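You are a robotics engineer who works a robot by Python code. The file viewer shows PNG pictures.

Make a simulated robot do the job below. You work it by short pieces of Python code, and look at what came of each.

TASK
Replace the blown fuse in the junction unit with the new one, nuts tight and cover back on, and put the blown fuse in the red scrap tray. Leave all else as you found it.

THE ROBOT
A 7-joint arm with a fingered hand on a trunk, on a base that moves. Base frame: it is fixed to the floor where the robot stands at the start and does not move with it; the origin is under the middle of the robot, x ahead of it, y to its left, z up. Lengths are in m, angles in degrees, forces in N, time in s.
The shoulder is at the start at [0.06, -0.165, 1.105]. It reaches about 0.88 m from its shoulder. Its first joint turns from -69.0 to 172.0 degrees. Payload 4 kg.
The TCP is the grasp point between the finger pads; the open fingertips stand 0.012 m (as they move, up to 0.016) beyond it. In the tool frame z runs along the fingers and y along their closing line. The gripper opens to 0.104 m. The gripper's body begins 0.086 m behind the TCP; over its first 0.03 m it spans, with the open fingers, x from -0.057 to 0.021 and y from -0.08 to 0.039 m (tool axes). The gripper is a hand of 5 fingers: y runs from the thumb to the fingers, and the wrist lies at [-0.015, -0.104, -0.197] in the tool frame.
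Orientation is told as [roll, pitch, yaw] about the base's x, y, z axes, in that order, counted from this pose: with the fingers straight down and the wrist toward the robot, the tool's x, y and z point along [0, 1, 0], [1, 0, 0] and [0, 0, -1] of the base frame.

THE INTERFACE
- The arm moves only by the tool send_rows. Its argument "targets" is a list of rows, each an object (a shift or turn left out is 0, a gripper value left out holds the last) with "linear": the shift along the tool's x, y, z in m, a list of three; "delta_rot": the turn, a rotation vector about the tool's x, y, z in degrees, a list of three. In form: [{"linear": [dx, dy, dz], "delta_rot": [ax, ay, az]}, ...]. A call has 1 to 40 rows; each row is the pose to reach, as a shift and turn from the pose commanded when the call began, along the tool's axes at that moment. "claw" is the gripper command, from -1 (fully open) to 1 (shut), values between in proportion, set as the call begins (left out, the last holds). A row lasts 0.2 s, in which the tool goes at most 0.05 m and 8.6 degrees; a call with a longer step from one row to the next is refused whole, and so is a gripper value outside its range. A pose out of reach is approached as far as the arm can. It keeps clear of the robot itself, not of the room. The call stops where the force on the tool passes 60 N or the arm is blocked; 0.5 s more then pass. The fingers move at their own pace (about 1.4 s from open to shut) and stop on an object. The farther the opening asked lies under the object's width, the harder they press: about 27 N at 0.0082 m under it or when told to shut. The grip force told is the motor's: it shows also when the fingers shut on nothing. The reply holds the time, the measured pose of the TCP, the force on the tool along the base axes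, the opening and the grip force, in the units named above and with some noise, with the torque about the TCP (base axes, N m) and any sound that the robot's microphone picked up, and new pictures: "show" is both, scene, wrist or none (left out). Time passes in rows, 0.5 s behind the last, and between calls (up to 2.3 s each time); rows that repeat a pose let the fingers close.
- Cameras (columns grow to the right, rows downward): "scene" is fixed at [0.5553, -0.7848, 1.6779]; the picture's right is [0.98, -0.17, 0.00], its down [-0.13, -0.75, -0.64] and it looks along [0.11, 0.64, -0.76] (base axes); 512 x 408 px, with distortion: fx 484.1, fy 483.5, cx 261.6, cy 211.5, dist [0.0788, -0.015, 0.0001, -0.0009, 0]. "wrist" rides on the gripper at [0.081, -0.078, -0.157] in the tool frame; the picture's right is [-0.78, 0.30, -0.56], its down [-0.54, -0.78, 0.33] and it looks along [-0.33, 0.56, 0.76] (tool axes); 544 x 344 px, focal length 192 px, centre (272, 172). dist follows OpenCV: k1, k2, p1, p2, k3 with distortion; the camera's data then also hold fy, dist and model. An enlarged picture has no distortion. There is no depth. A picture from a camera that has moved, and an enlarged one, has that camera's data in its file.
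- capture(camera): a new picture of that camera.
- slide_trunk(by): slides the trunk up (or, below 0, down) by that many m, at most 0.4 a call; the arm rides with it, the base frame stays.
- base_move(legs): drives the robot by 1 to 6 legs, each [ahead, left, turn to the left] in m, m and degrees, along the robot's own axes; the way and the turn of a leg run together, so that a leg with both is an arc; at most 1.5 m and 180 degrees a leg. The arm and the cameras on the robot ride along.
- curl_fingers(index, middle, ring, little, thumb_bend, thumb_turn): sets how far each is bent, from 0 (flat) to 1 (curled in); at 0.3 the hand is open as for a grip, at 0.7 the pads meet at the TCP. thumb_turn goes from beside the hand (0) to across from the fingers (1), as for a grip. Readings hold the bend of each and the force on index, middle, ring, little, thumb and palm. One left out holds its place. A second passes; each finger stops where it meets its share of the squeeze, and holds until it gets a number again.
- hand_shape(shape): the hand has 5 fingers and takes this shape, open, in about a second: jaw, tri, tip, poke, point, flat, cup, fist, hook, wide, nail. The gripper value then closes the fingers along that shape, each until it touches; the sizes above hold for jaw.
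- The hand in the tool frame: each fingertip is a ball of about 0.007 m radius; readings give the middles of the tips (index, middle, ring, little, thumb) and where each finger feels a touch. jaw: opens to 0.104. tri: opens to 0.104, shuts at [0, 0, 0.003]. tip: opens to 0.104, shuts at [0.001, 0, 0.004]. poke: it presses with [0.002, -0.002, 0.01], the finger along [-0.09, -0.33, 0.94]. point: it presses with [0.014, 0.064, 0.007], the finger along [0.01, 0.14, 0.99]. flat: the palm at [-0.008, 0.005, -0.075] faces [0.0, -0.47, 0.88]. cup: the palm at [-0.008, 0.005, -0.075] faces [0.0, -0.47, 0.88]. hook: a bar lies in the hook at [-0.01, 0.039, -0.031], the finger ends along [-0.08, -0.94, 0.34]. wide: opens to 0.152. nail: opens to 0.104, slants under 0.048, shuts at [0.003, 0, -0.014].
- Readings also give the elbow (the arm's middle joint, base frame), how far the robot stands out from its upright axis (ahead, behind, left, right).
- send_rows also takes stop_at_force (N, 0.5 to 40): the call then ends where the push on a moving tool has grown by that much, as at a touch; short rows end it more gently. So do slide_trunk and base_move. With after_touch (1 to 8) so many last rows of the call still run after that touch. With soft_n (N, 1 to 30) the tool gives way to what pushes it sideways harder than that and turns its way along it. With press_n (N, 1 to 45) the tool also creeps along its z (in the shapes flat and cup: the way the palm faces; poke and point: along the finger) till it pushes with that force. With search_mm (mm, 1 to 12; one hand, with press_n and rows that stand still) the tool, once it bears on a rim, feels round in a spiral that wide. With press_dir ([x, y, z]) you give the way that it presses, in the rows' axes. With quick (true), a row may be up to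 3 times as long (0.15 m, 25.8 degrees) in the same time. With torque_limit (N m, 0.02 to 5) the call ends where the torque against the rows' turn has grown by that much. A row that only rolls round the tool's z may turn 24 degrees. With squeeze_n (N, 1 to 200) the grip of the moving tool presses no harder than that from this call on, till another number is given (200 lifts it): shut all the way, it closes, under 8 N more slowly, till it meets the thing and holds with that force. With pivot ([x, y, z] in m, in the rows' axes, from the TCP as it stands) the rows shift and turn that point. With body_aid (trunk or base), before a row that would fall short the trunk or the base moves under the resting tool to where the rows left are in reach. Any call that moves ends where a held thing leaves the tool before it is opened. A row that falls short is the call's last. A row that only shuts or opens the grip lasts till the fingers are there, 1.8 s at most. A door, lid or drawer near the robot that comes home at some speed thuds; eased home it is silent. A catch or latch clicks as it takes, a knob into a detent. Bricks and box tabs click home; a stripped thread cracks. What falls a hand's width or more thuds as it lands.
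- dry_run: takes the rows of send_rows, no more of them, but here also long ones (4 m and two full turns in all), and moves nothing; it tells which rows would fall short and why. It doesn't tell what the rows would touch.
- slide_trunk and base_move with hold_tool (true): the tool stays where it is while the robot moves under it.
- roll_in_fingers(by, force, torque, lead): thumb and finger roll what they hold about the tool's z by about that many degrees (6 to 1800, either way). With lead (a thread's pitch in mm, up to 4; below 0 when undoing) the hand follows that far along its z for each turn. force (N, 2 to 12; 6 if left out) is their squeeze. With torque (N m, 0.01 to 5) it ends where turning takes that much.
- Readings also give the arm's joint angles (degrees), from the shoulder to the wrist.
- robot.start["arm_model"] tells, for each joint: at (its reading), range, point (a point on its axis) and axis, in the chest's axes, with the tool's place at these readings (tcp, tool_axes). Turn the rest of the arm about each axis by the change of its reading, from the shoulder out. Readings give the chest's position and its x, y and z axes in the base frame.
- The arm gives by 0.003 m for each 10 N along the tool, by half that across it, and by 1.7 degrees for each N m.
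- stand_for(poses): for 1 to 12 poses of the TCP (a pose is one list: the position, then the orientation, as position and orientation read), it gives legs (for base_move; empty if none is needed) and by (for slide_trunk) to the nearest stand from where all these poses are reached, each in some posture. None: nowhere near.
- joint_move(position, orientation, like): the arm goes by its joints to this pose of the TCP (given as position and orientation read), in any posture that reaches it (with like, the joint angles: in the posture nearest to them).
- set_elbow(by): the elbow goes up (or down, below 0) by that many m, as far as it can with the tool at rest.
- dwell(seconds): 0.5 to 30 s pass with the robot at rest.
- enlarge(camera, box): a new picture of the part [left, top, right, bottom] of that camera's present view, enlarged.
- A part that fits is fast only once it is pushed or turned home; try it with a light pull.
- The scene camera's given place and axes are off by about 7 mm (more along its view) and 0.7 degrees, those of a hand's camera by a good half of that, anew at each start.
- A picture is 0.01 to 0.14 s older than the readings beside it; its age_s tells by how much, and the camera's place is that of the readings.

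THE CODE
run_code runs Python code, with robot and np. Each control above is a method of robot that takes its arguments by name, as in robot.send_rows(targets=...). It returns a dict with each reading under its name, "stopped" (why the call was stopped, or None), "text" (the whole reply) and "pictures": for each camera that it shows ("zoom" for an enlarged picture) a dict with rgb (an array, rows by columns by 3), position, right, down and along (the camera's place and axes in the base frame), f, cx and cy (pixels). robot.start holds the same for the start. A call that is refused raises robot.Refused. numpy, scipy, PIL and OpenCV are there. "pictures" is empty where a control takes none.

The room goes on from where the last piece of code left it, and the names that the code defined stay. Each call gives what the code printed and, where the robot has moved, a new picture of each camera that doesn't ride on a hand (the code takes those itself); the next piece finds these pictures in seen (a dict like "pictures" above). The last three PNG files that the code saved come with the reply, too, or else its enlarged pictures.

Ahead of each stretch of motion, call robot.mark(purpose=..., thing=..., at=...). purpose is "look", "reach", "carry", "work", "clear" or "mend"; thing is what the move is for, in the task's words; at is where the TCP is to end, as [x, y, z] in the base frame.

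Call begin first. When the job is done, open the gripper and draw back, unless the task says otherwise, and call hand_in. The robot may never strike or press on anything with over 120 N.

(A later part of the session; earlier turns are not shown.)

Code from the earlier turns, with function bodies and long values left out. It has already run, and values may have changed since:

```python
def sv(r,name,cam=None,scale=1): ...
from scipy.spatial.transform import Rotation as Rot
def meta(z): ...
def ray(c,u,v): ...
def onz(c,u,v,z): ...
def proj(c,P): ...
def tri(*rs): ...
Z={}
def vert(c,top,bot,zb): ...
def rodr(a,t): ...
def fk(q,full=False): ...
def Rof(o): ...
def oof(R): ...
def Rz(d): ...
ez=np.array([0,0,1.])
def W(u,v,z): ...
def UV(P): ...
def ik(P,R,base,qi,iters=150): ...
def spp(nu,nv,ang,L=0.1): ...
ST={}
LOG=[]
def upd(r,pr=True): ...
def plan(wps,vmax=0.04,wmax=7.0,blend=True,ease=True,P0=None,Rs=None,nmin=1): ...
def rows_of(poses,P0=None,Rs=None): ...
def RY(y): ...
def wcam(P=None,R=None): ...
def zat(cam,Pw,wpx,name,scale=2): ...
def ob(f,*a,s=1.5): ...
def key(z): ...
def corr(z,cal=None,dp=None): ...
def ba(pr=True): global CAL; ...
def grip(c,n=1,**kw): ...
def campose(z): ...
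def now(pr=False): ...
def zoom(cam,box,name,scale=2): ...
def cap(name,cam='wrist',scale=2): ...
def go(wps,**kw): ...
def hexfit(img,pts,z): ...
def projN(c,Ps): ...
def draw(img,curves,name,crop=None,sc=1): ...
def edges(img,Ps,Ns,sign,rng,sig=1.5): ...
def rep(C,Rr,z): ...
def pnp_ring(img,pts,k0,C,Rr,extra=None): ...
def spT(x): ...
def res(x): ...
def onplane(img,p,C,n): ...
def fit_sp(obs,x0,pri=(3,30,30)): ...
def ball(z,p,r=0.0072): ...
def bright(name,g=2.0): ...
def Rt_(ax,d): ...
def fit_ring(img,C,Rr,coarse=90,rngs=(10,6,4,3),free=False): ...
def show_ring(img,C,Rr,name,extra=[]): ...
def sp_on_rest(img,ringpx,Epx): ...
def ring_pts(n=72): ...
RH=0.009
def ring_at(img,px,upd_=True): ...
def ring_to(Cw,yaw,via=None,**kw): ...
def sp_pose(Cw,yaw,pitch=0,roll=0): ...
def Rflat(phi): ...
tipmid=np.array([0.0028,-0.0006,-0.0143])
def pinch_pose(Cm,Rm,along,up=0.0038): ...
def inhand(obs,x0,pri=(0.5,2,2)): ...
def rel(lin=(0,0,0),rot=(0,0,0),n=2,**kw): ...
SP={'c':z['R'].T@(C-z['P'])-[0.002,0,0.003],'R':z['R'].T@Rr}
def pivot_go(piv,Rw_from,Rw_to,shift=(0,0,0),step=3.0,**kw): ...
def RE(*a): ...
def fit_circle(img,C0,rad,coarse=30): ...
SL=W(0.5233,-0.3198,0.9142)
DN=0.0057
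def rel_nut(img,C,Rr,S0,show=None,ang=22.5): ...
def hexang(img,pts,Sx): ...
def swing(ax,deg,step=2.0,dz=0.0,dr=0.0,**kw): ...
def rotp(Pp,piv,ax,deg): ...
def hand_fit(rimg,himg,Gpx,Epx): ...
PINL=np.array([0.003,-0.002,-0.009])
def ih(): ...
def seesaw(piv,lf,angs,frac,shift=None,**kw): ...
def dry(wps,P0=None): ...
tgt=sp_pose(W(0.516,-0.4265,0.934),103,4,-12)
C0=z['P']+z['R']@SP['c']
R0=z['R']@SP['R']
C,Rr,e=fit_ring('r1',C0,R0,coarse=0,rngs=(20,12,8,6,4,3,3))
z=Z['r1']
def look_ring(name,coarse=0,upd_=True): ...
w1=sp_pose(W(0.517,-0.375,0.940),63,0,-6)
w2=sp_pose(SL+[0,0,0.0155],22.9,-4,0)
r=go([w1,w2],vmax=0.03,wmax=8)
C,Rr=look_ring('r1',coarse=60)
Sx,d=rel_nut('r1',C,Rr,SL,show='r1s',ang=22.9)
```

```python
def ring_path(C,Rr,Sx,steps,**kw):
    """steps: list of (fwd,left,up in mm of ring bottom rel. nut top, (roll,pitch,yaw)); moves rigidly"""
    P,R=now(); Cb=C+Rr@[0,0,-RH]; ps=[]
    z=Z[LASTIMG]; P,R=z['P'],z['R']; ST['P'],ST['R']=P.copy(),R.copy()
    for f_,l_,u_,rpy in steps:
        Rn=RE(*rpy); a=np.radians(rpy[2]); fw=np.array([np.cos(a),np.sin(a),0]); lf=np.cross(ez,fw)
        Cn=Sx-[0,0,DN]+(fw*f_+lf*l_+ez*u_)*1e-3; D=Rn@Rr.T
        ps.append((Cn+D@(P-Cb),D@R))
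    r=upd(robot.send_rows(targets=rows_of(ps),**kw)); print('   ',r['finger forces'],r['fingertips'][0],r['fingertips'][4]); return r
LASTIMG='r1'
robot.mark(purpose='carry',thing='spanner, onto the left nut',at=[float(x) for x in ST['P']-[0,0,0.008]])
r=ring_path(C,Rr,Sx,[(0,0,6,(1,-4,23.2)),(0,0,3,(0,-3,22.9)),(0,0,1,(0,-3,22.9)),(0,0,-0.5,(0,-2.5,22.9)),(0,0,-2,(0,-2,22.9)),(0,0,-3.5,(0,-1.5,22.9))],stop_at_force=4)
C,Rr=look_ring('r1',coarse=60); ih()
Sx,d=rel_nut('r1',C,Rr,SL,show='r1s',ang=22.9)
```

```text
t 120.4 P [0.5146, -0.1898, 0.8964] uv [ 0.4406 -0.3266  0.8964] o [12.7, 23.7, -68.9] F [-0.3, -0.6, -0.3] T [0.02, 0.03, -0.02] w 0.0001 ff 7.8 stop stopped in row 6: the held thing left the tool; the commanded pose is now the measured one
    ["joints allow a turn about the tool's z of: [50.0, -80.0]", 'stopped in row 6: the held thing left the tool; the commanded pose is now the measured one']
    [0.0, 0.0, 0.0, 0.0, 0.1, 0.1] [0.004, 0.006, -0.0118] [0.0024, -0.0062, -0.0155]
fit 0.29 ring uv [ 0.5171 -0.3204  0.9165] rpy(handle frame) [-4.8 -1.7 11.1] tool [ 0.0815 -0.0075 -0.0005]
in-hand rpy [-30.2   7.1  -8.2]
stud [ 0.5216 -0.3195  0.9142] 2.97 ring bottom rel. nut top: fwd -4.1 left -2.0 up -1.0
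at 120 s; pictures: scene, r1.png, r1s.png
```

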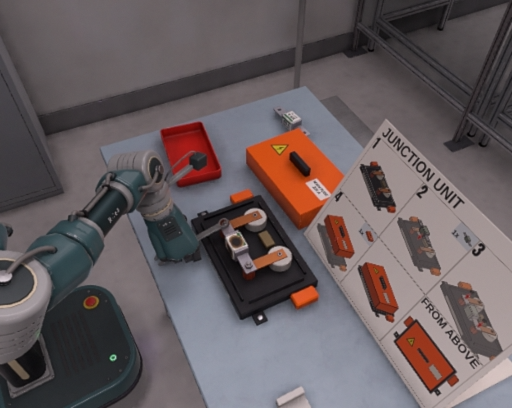

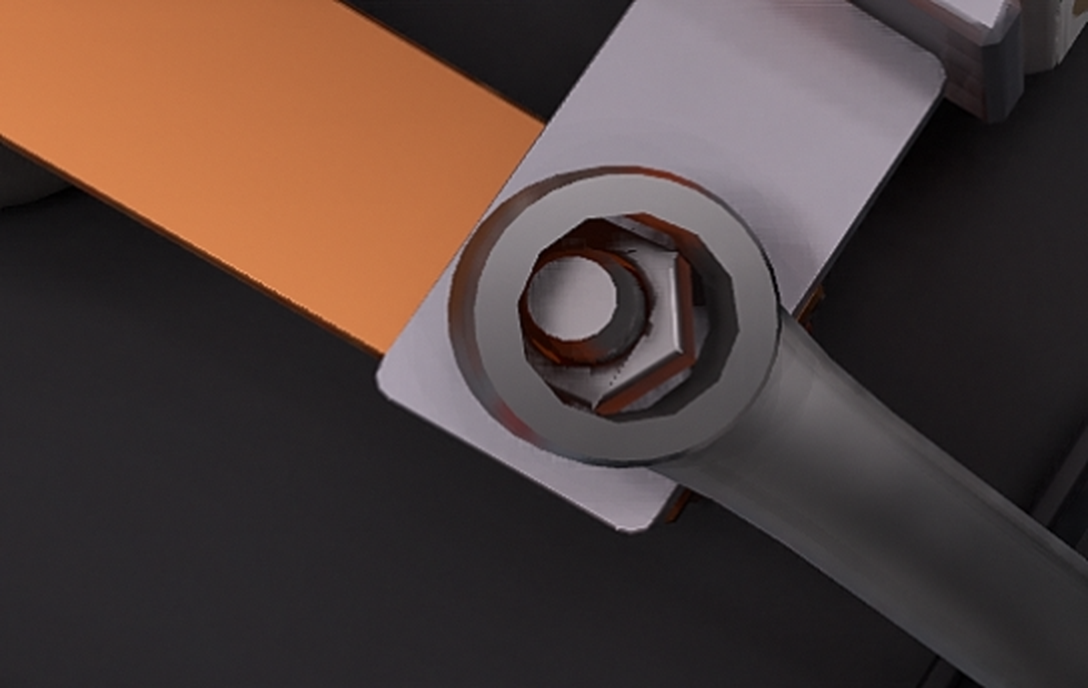

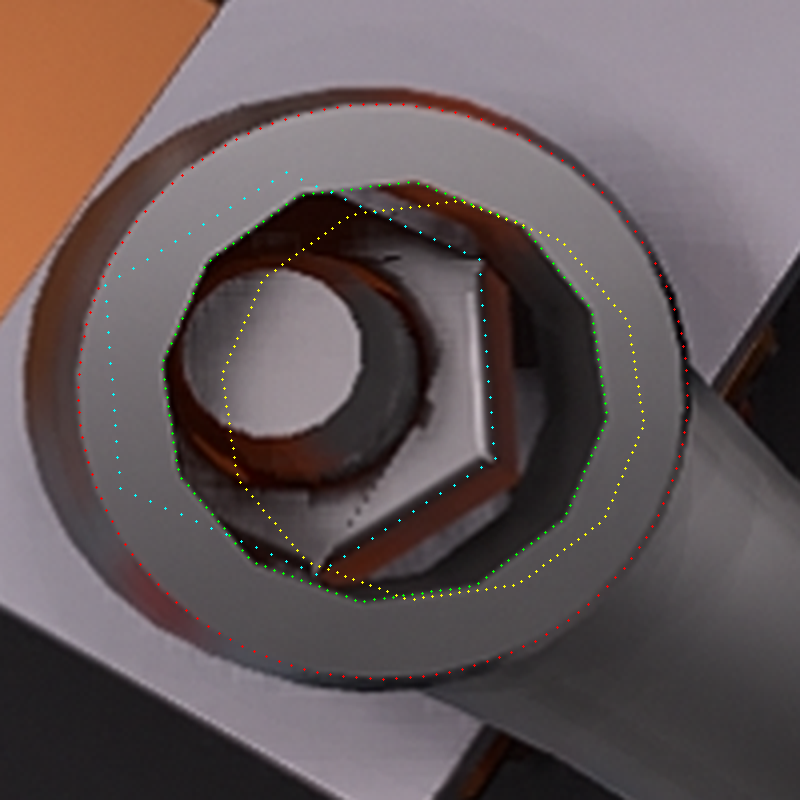

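```python
cap('w0')
zat('scene',W(0.46,-0.33,0.89),130,'s0')
z=Z['r1']
best=None
for pitch in (-15,-20,-25):
  for roll in (-10,0,10):
    C_,R_,e=fit_ring('r1',C,RE(roll,pitch,15),coarse=12,rngs=(20,12,8,6,4,3,3)); C_,R_,e=fit_ring('r1',C_,R_,coarse=0,rngs=(6,5,4,3,3))
    print(round(e,2),end=' '); rep(C_,R_,z)
    if best is None or e<best[2]: best=(C_,R_,e)
C,Rr,e=best
Sx,d=rel_nut('r1',C,Rr,SL,show='r1s',ang=22.9)
```

```text
0.29 ring uv [ 0.5172 -0.3204  0.9164] rpy(handle frame) [-4.9 -1.9 11.1] tool [ 0.0815 -0.0074 -0.0005]
0.16 ring uv [ 0.517  -0.3204  0.9165] rpy(handle frame) [  6.3 -20.8  10.8] tool [ 0.0814 -0.0074 -0.0006]
0.16 ring uv [ 0.517  -0.3204  0.9165] rpy(handle frame) [  6.3 -20.8  10.9] tool [ 0.0814 -0.0074 -0.0006]
0.16 ring uv [ 0.517  -0.3204  0.9166] rpy(handle frame) [  6.3 -20.9  10.9] tool [ 0.0814 -0.0074 -0.0006]
0.16 ring uv [ 0.517  -0.3204  0.9165] rpy(handle frame) [  6.3 -20.8  10.8] tool [ 0.0814 -0.0074 -0.0006]
0.15 ring uv [ 0.517  -0.3204  0.9165] rpy(handle frame) [  6.4 -20.8  10.8] tool [ 0.0814 -0.0074 -0.0006]
0.16 ring uv [ 0.517  -0.3204  0.9165] rpy(handle frame) [  6.3 -20.8  10.8] tool [ 0.0814 -0.0074 -0.0006]
0.17 ring uv [ 0.517  -0.3204  0.9166] rpy(handle frame) [  6.3 -20.9  10.9] tool [ 0.0814 -0.0074 -0.0006]
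0.16 ring uv [ 0.517  -0.3204  0.9165] rpy(handle frame) [  6.4 -20.8  10.8] tool [ 0.0814 -0.0074 -0.0006]
stud [ 0.5216 -0.3195  0.9142] 2.97 ring bottom rel. nut top: fwd -1.3 left -0.3 up -0.3
at 120 s; pictures: w0.png, s0.png, r1s.png
```

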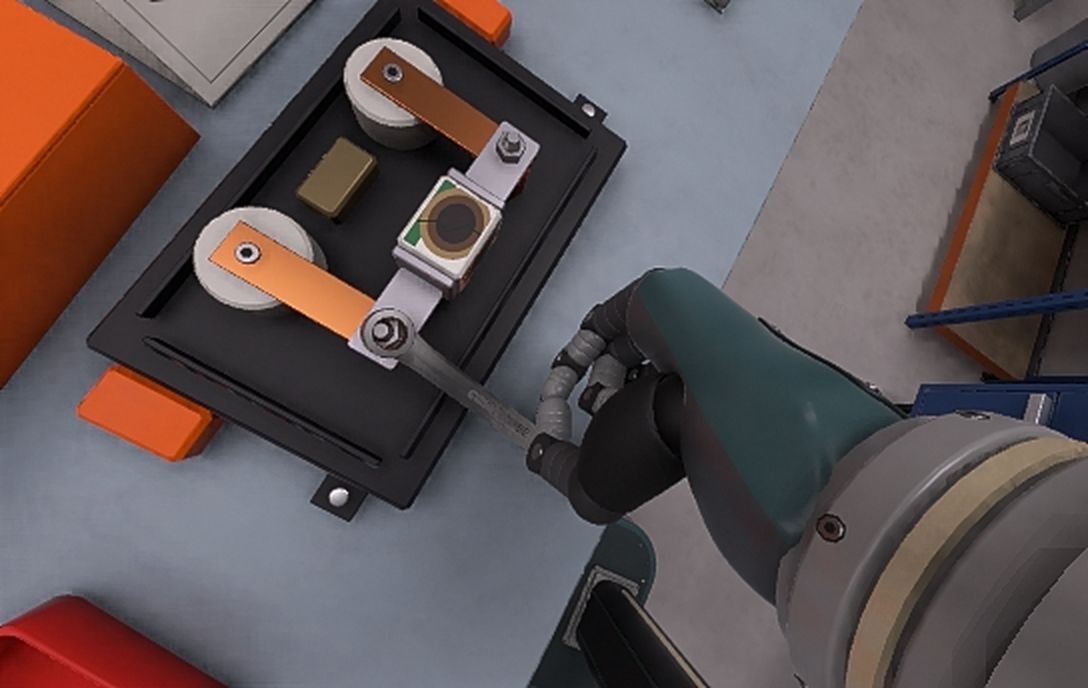

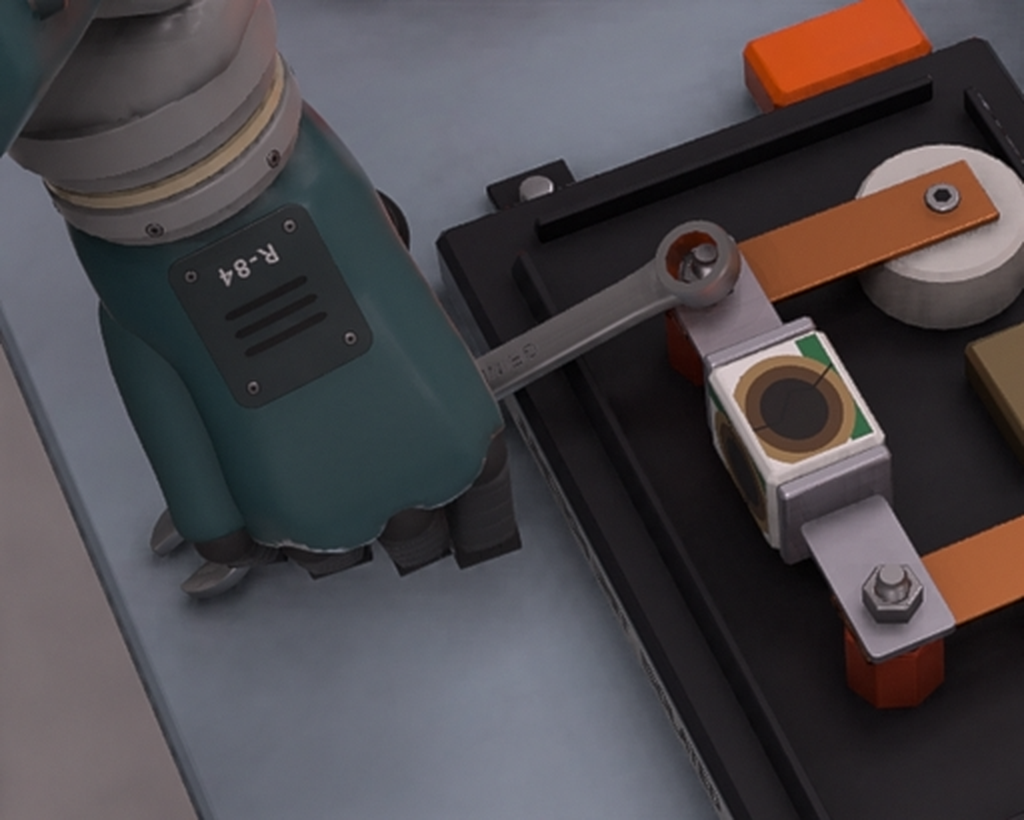

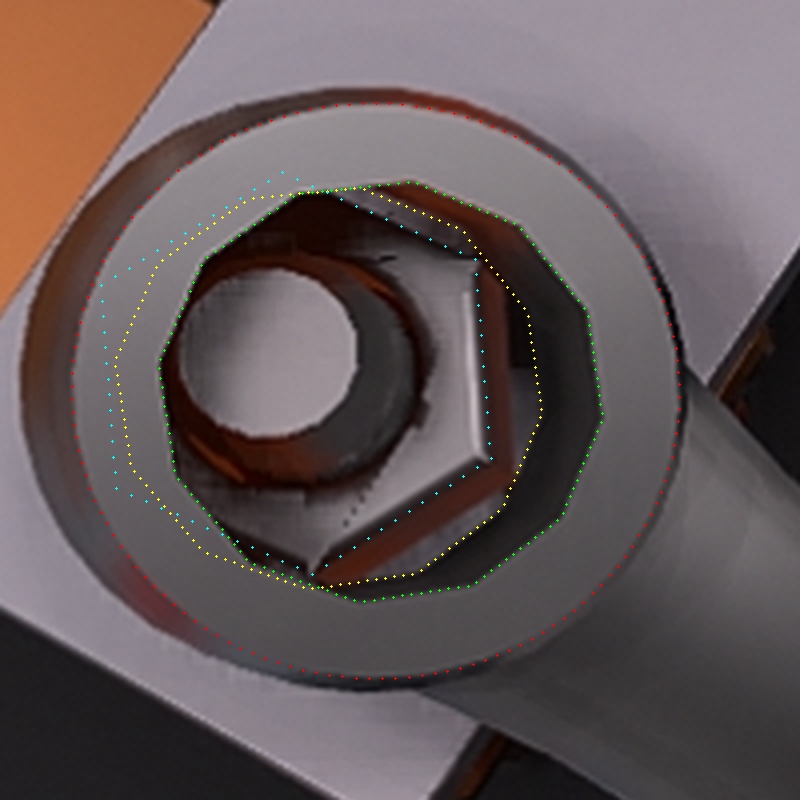

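```python
print(tipmid, PINL)
Cm=C+Rr@[0,0,-0.0045]
Pp,Rp=pinch_pose(Cm,Rr,0.085,0.0032)
print(UV(Pp),oof(Rp))
CL0,RL0=C.copy(),Rr.copy()
now(); dry([(Pp-Rp[:,2]*0.014,Rp),(Pp,Rp)])
robot.mark(purpose='mend',thing='spanner, grip it anew',at=[float(x) for x in Pp])
r=go([(Pp-Rp[:,2]*0.016,Rp),(Pp,Rp)],vmax=0.012,wmax=7,claw=0.5)
P,R=now(); SP.update(c=R.T@(CL0-P),R=R.T@RL0)
C,Rr=look_ring('r1',coarse=60); ih()
z=Z['r1']; Cm=C+Rr@[0,0,-0.0045]; Ph=z['R'].T@(Cm+Rr@[-0.085,0,0]-z['P']); print('handle at pinch, tool frame',Ph.round(4), r['fingertips'][0],r['fingertips'][4])
zat('wrist',P+R@PINL,120,'pin')
```

```text
[ 0.0028 -0.0006 -0.0143] [ 0.003 -0.002 -0.009]
[ 0.441  -0.312   0.8708] [158.7954 -12.565  120.151 ]
1 every row is in reach
fingertips at the last pose, as now bent (base frame): [[0.515, -0.183, 0.883], [0.489, -0.182, 0.913], [0.471, -0.183, 0.914], [0.458, -0.185, 0.916], [0.509, -0.172, 0.887]]
t 122.0 P [0.5119, -0.1749, 0.8711] uv [ 0.4422 -0.3115  0.8711] o [21.0, 6.0, -76.5] F [-0.7, -0.8, 0.1] T [-0.01, 0.01, 0.0] w 0.026 ff 0.1 stop None
    ["joints allow a turn about the tool's z of: [20.0, -140.0]"]
    err mm [1.1 0.8 0.3] q [12.0, 62.8, -44.2, 133.9, 19.4, -109.5, 157.4]
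    settled err mm [0.7 0.7 0.2] [0.11 0.07 0.1 ]
fit 0.22 ring uv [ 0.5186 -0.3199  0.9165] rpy(handle frame) [  6.1 -20.4  11.5] tool [ 0.0883 -0.0006 -0.0152]
in-hand rpy [-0.1  0.4  0.6]
handle at pinch, tool frame [ 0.0033  0.0002 -0.0113] [0.0024, 0.0204, -0.0141] [0.0017, -0.0201, -0.0142]
at 122 s; pictures: scene, r1.png, pin.png
```

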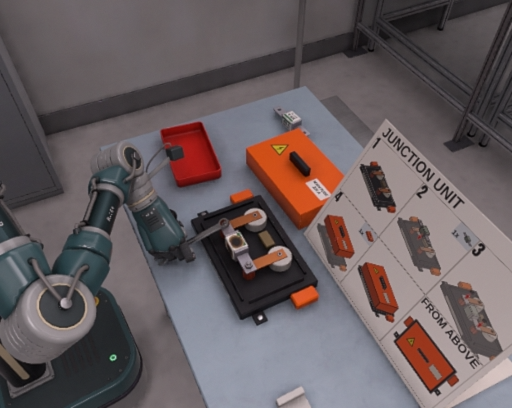

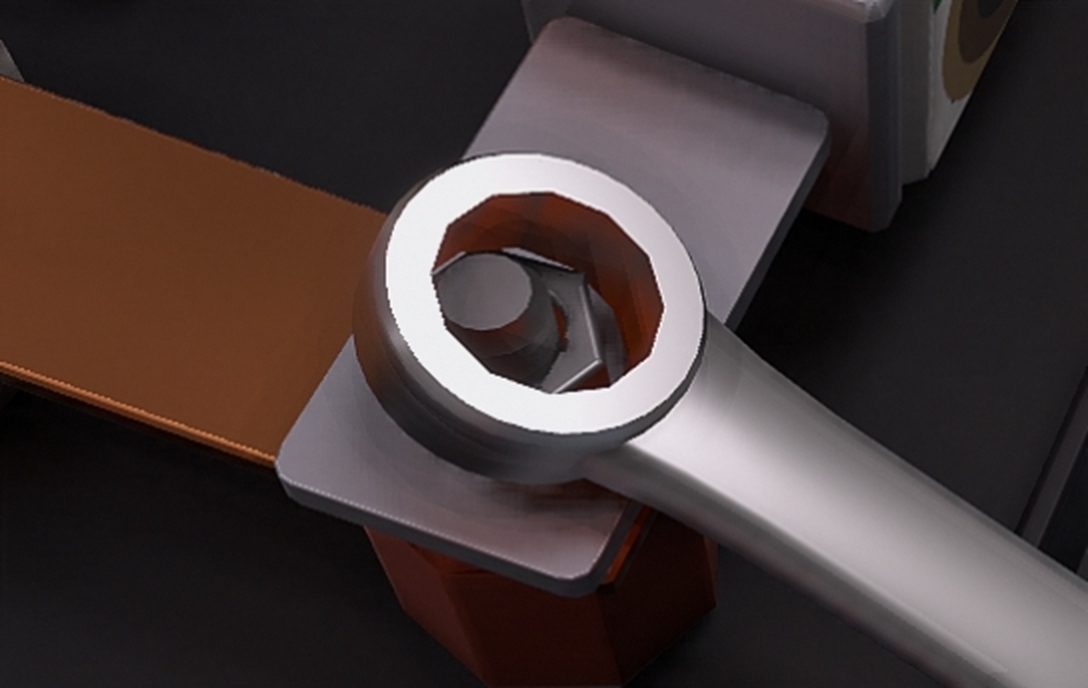

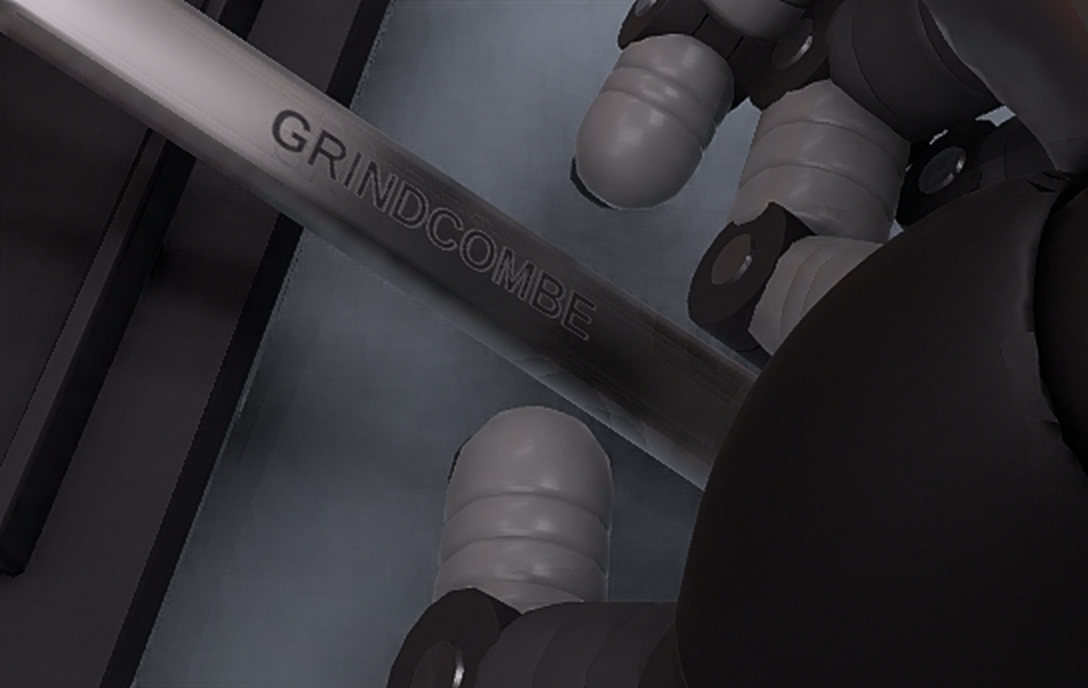

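```python
print([(l['clock'],l['finger_force']) for l in LOG[-24:]])
robot.mark(purpose='mend',thing='spanner, grip it anew',at=[float(x) for x in ST['P']])
r=grip(1,squeeze_n=8)
print(r['finger forces'],r['fingertips'][0],r['fingertips'][4])
C,Rr=look_ring('r1',coarse=60); ih()
z=Z['r1']; Cm=C+Rr@[0,0,-0.0045]; Ph=z['R'].T@(Cm+Rr@[-0.085,0,0]-z['P']); print('handle at pinch, tool frame',Ph.round(4))
Sx,d=rel_nut('r1',C,Rr,SL,show='r1s',ang=22.9)
```

```text
[(84.0, 8.4), (85.1, 7.9), (86.9, 4.6), (89.4, 0.0), (90.1, 0.1), (91.8, 4.7), (93.8, 4.9), (94.8, 5.4), (96.1, 8.0), (98.0, 13.7), (99.5, 14.1), (101.4, 14.4), (103.1, 14.0), (105.2, 14.1), (106.2, 13.9), (108.1, 14.1), (110.2, 14.2), (112.1, 14.1), (113.2, 13.3), (114.2, 13.6), (115.6, 13.9), (118.4, 13.5), (120.4, 7.8), (122.0, 0.1)]
t 123.5 P [0.512, -0.1754, 0.8707] uv [ 0.4422 -0.3121  0.8707] o [21.0, 6.0, -76.5] F [-0.3, -0.8, 0.5] T [0.0, 0.01, 0.01] w 0.0077 ff 5.4 stop None
    ['mean force: [-0.14, 0.05, 0.26]', 'touch: [[0.0016, 0.0053, -0.0087], -, -, -, [0.0016, -0.0081, -0.0107]]', "joints allow a turn about the tool's z of: [20.0, -140.0]"]
[6.5, 0.1, 0.0, 0.0, 6.4, 0.2] [0.0023, 0.0104, -0.0128] [0.003, -0.0135, -0.0148]
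fit 0.22 ring uv [ 0.5187 -0.3198  0.9165] rpy(handle frame) [  5.9 -20.7  11.1] tool [ 0.0885 -0.0012 -0.0155]
in-hand rpy [-0.5  0.1  0.2]
handle at pinch, tool frame [ 0.0035 -0.0009 -0.0112]
stud [ 0.5234 -0.3194  0.9142] 3.02 ring bottom rel. nut top: fwd -1.5 left 0.1 up -0.4
at 123 s; pictures: scene, r1.png, r1s.png
```

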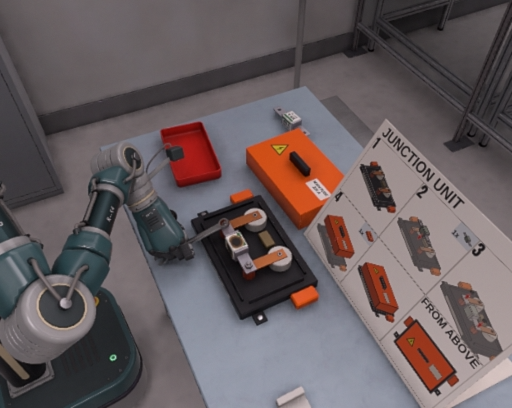

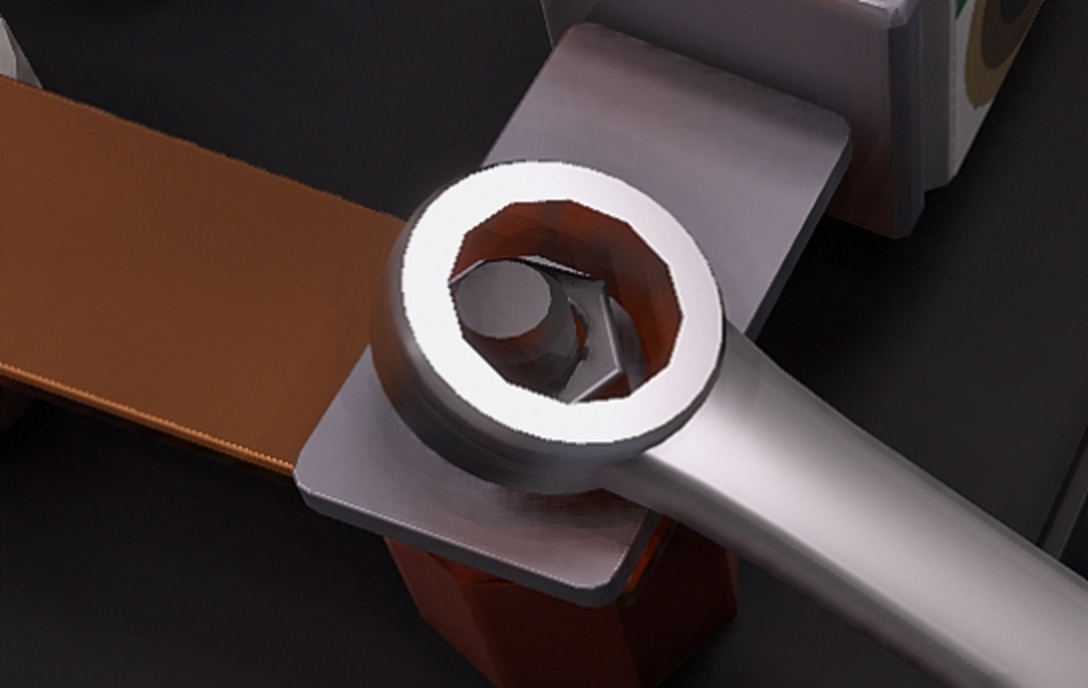

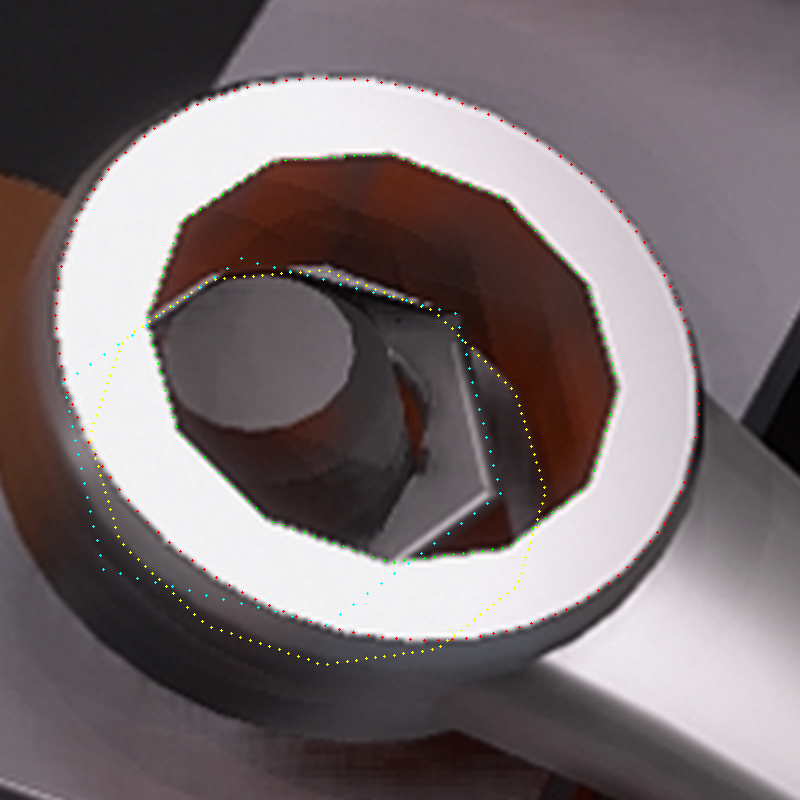

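```python
def interp_steps(a,b,n):
    a=np.array(a,float);b=np.array(b,float); w=np.ones(n); 
    if n>=4: w[0]=0.6;w[-1]=0.5
    s=np.cumsum(w)/w.sum()
    return [(*(a+(b-a)*k)[:3],tuple((a+(b-a)*k)[3:])) for k in s]
def cur(Rr,d):
    rpy=Rot.from_matrix(Rr).as_euler('xyz',degrees=True); a=np.radians(rpy[2]); fw=np.array([np.cos(a),np.sin(a),0])
    return [d@fw*1e3,d@np.cross(ez,fw)*1e3,d[2]*1e3,*rpy]
robot.mark(purpose='carry',thing='spanner, onto the left nut',at=[float(x) for x in sp_pose(SL+[0,0,0.003],22.9,-6,0)[0]])
r=ring_path(C,Rr,Sx,interp_steps(cur(Rr,d),[-0.1,0,0.2,0,-6,22.9],6))
C,Rr=look_ring('r1',coarse=60); ih()
Sx,d=rel_nut('r1',C,Rr,SL,show='r1s',ang=22.9)
```

```text
t 125.1 P [0.5142, -0.1935, 0.8942] uv [ 0.4392 -0.33    0.8942] o [6.0, 0.5, -66.8] F [-2.3, -1.8, -0.5] T [-0.02, -0.03, -0.02] w 0.0074 ff 6.0 stop None
    ['touch: [[0.0025, 0.0059, -0.0102], -, -, -, [0.0012, -0.0077, -0.0093]]', "joints allow a turn about the tool's z of: [20.0, -360.0]"]
    [5.9, 0.0, 0.1, 0.0, 6.7, 0.1] [0.0023, 0.0104, -0.0128] [0.0016, -0.0137, -0.0144]
fit 0.14 ring uv [ 0.5229 -0.3177  0.9161] rpy(handle frame) [-2.1 -4.9 22.8] tool [ 0.088  -0.0017 -0.0127]
in-hand rpy [-2.6  1.2 -0.1]
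stud [ 0.5236 -0.3184  0.9142] 2.97 ring bottom rel. nut top: fwd 0.2 left 0.5 up -1.4
at 125 s; pictures: scene, r1.png, r1s.png
```

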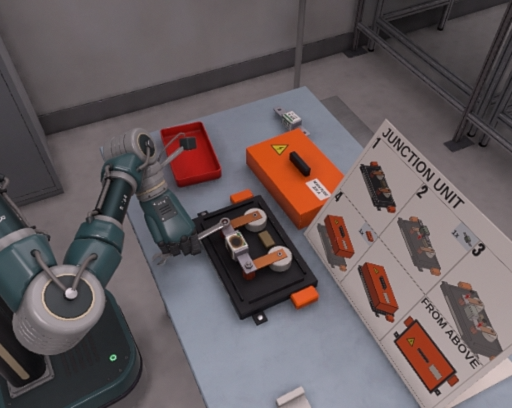

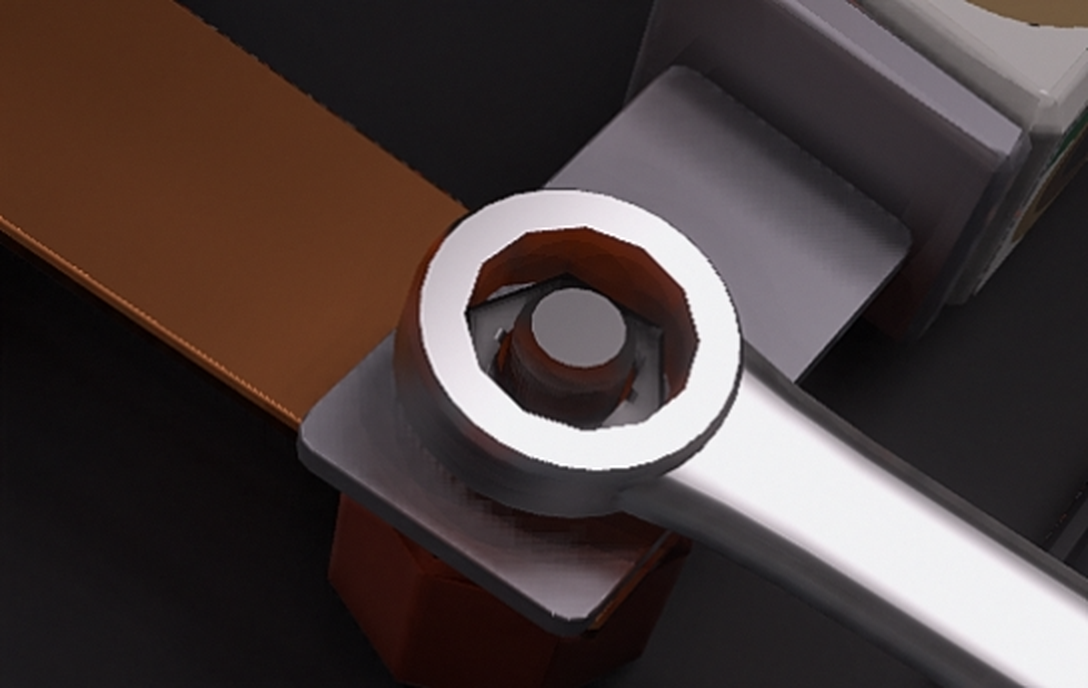

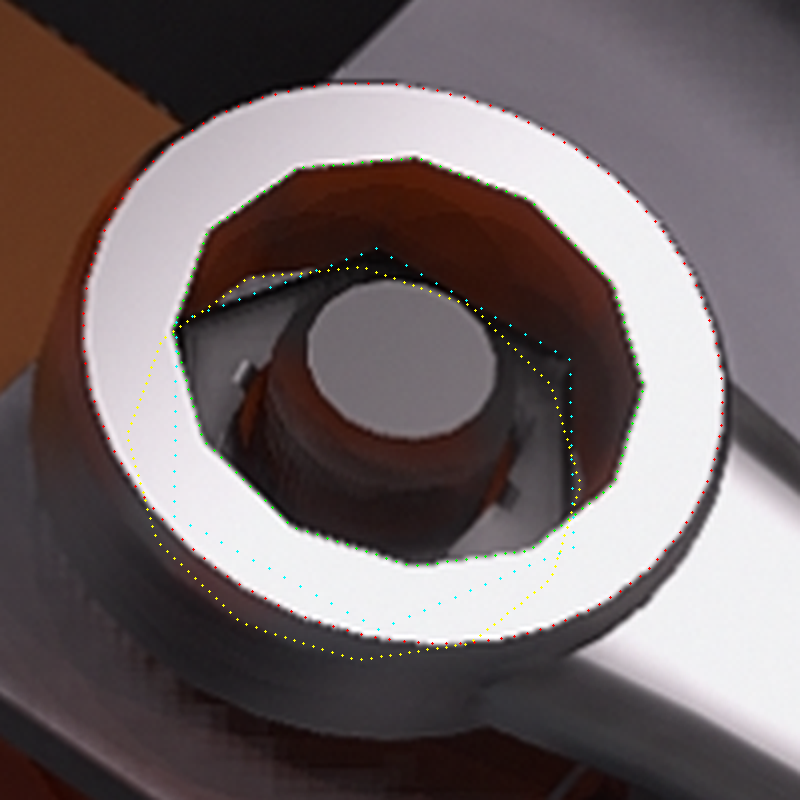

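```python
robot.mark(purpose='carry',thing='spanner, onto the left nut',at=[float(x) for x in sp_pose(SL+[0,0,-0.002],22.9,0,0)[0]])
a=cur(Rr,d)
r=ring_path(C,Rr,Sx,interp_steps(a,[a[0]-0.9,a[1]-0.3,-5.0,-1,-0.5,22.9],4))
C,Rr=look_ring('r1',coarse=60); ih()
Sx,d=rel_nut('r1',C,Rr,SL,show='r1s',ang=22.9)
```

```text
t 126.0 P [0.5129, -0.1949, 0.8966] uv [ 0.4376 -0.331   0.8966] o [2.2, 1.3, -66.9] F [0.1, -0.1, 0.1] T [-0.01, -0.04, -0.02] w 0.006 ff 7.6 stop None
    ['touch: [[0.0009, 0.0039, -0.0091], -, -, -, [0.0001, -0.0092, -0.0076]]', "joints allow a turn about the tool's z of: [30.0, -360.0]"]
    [10.2, 0.0, 0.0, 0.0, 11.5, 0.1] [0.003, 0.0084, -0.0132] [0.0026, -0.0145, -0.014]
fit 0.22 ring uv [ 0.523  -0.3197  0.9126] rpy(handle frame) [-4.9 -1.5 22.8] tool [ 0.0882 -0.002  -0.0127]
in-hand rpy [-6.2  0.6 -0.2]
stud [ 0.5232 -0.3205  0.9142] 2.98 ring bottom rel. nut top: fwd 0.1 left 0.1 up -4.9
at 126 s; pictures: scene, r1.png, r1s.png
```

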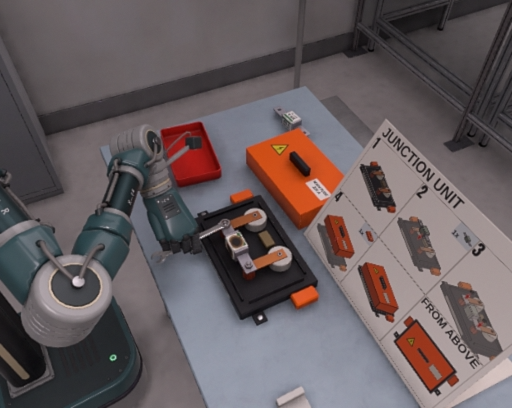

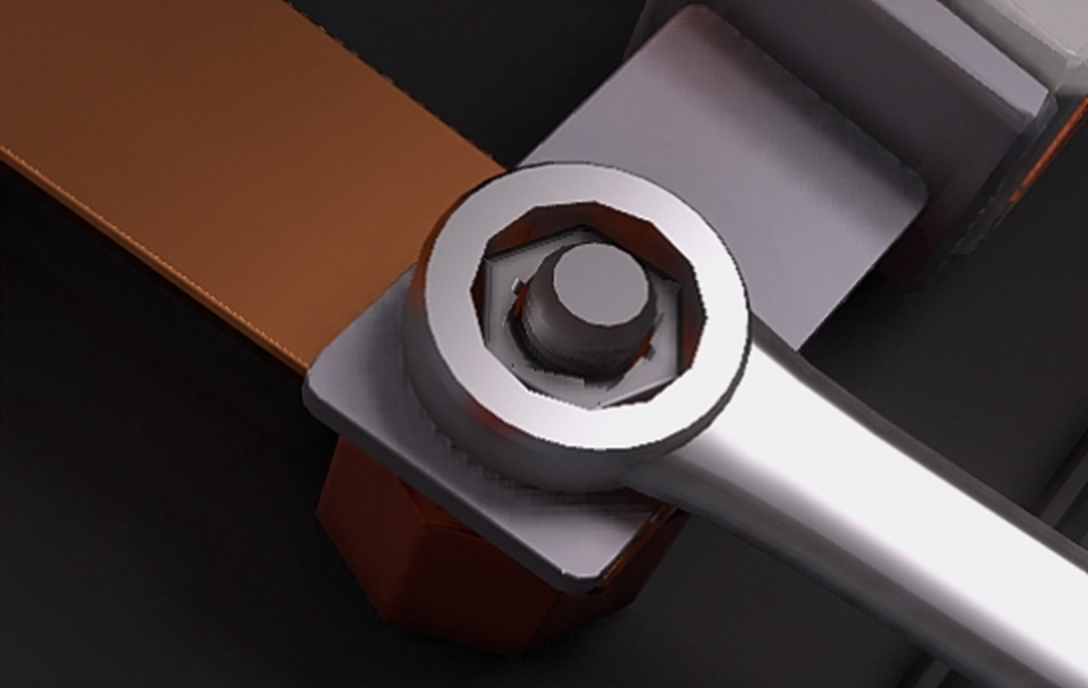

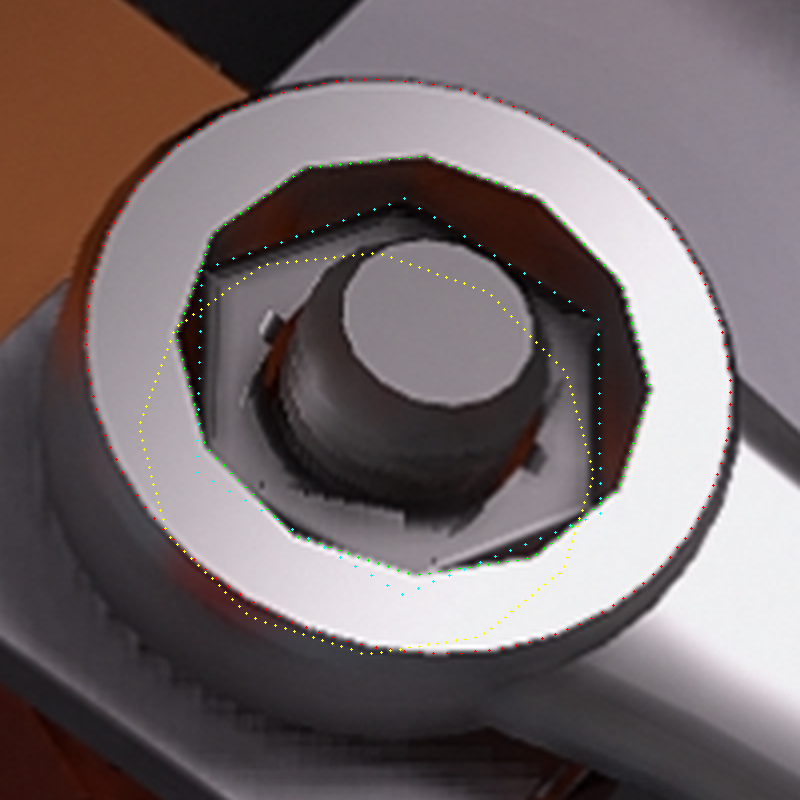

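```python
AXL=Sx.copy()
P,R=now()
robot.mark(purpose='work',thing='left nut, loosen with the spanner',at=[float(x) for x in AXL+Rz(22)@(P-AXL)])
r=swing(AXL,3.0,step=1.5,squeeze_n=13)
C,Rr=look_ring('r1',coarse=60); ih()
try: print('nut',hexang('r1',None,Sx))
except Exception as e: print(e)
Sx,d=rel_nut('r1',C,Rr,SL,show='r1s',ang=22.9)
```

```text
t 126.8 P [0.5139, -0.2003, 0.8961] uv [ 0.437  -0.3365  0.8961] o [2.1, 1.5, -64.1] F [-0.2, 0.4, -0.7] T [0.0, -0.01, -0.01] w 0.006 ff 13.0 stop None
    ['touch: [[0.0015, 0.004, -0.0087], -, -, -, [0.0008, -0.0087, -0.0085]]', "joints allow a turn about the tool's z of: [30.0, -360.0]"]
    [14.0, 0.0, 0.0, 0.1, 15.2, 0.0] [0.003, 0.0084, -0.0132] [0.0026, -0.0145, -0.014] torque on nut 0.05 radial -0.0 yaw change -190.9
fit 0.23 ring uv [ 0.5233 -0.3186  0.9129] rpy(handle frame) [-5.1 -1.5 25.8] tool [ 0.0882 -0.0023 -0.0127]
in-hand rpy [-6.6  0.5  0.2]
'NoneType' object is not iterable
stud [ 0.5237 -0.3195  0.9142] 2.98 ring bottom rel. nut top: fwd -0.0 left 0.2 up -4.5
at 127 s; pictures: scene, r1.png, r1s.png
```

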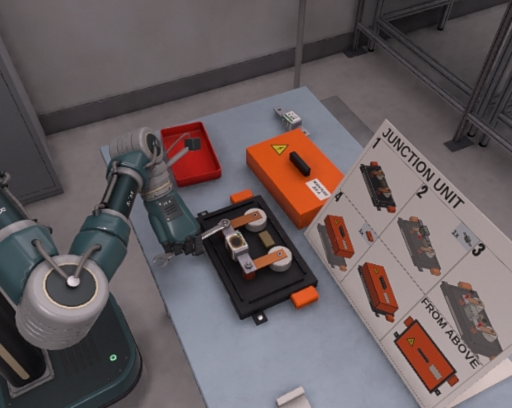

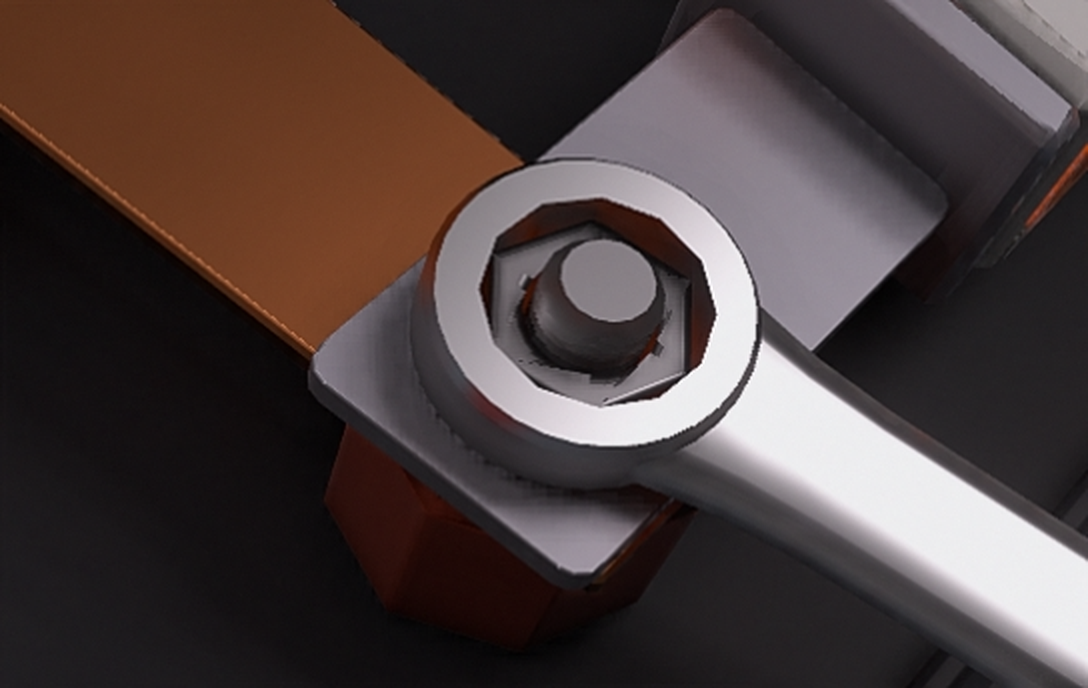

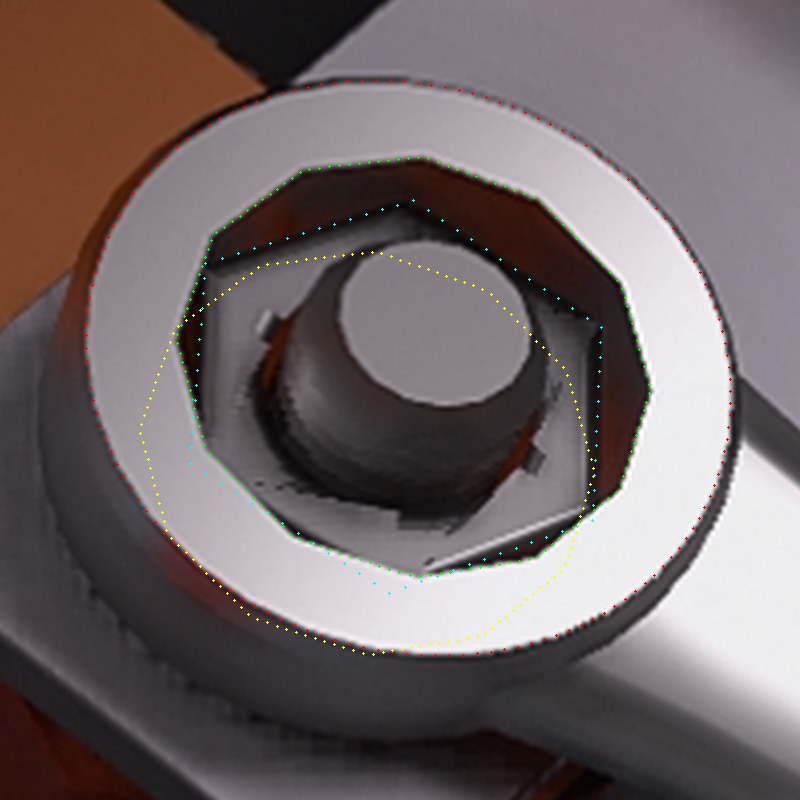

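```python
AXL=Sx.copy()
r=swing(AXL,19.0,step=2.0,stop_at_force=4)
C,Rr=look_ring('r1',coarse=60); ih()
yw=Rot.from_matrix(Rr).as_euler('xyz',degrees=True)[2]
Sx,d=rel_nut('r1',C,Rr,SL,show='r1s',ang=yw)
```

```text
t 128.6 P [0.5219, -0.2108, 0.8986] uv [ 0.4418 -0.3488  0.8986] o [1.9, 1.6, -55.3] F [2.8, 2.3, 0.2] T [-0.01, -0.01, 0.01] w 0.0059 ff 12.9 stop stopped in row 6: the force on the tool changed by as much as was asked; the commanded pose now lies on the row's line, as far along as the tool got
    ['touch: [[0.0009, 0.0037, -0.0093], -, -, -, [0.0007, -0.0093, -0.0087]]', "joints allow a turn about the tool's z of: [40.0, -360.0]", "stopped in row 6: the force on the tool changed by as much as was asked; the commanded pose now lies on the row's line, as far along as the tool got"]
    [16.5, 0.1, 0.0, 0.0, 15.7, 0.0] [0.003, 0.0084, -0.0132] [0.0021, -0.0136, -0.0146] torque on nut 0.01 radial -3.6 yaw change -184.7
fit 0.25 ring uv [ 0.523  -0.3189  0.9128] rpy(handle frame) [-5.2 -1.3 34.6] tool [ 0.0883 -0.0023 -0.0126]
in-hand rpy [-6.8  0.6 -0. ]
stud [ 0.5236 -0.3197  0.9142] 2.98 ring bottom rel. nut top: fwd -0.1 left 0.1 up -4.6
at 129 s; pictures: scene, r1.png, r1s.png
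```

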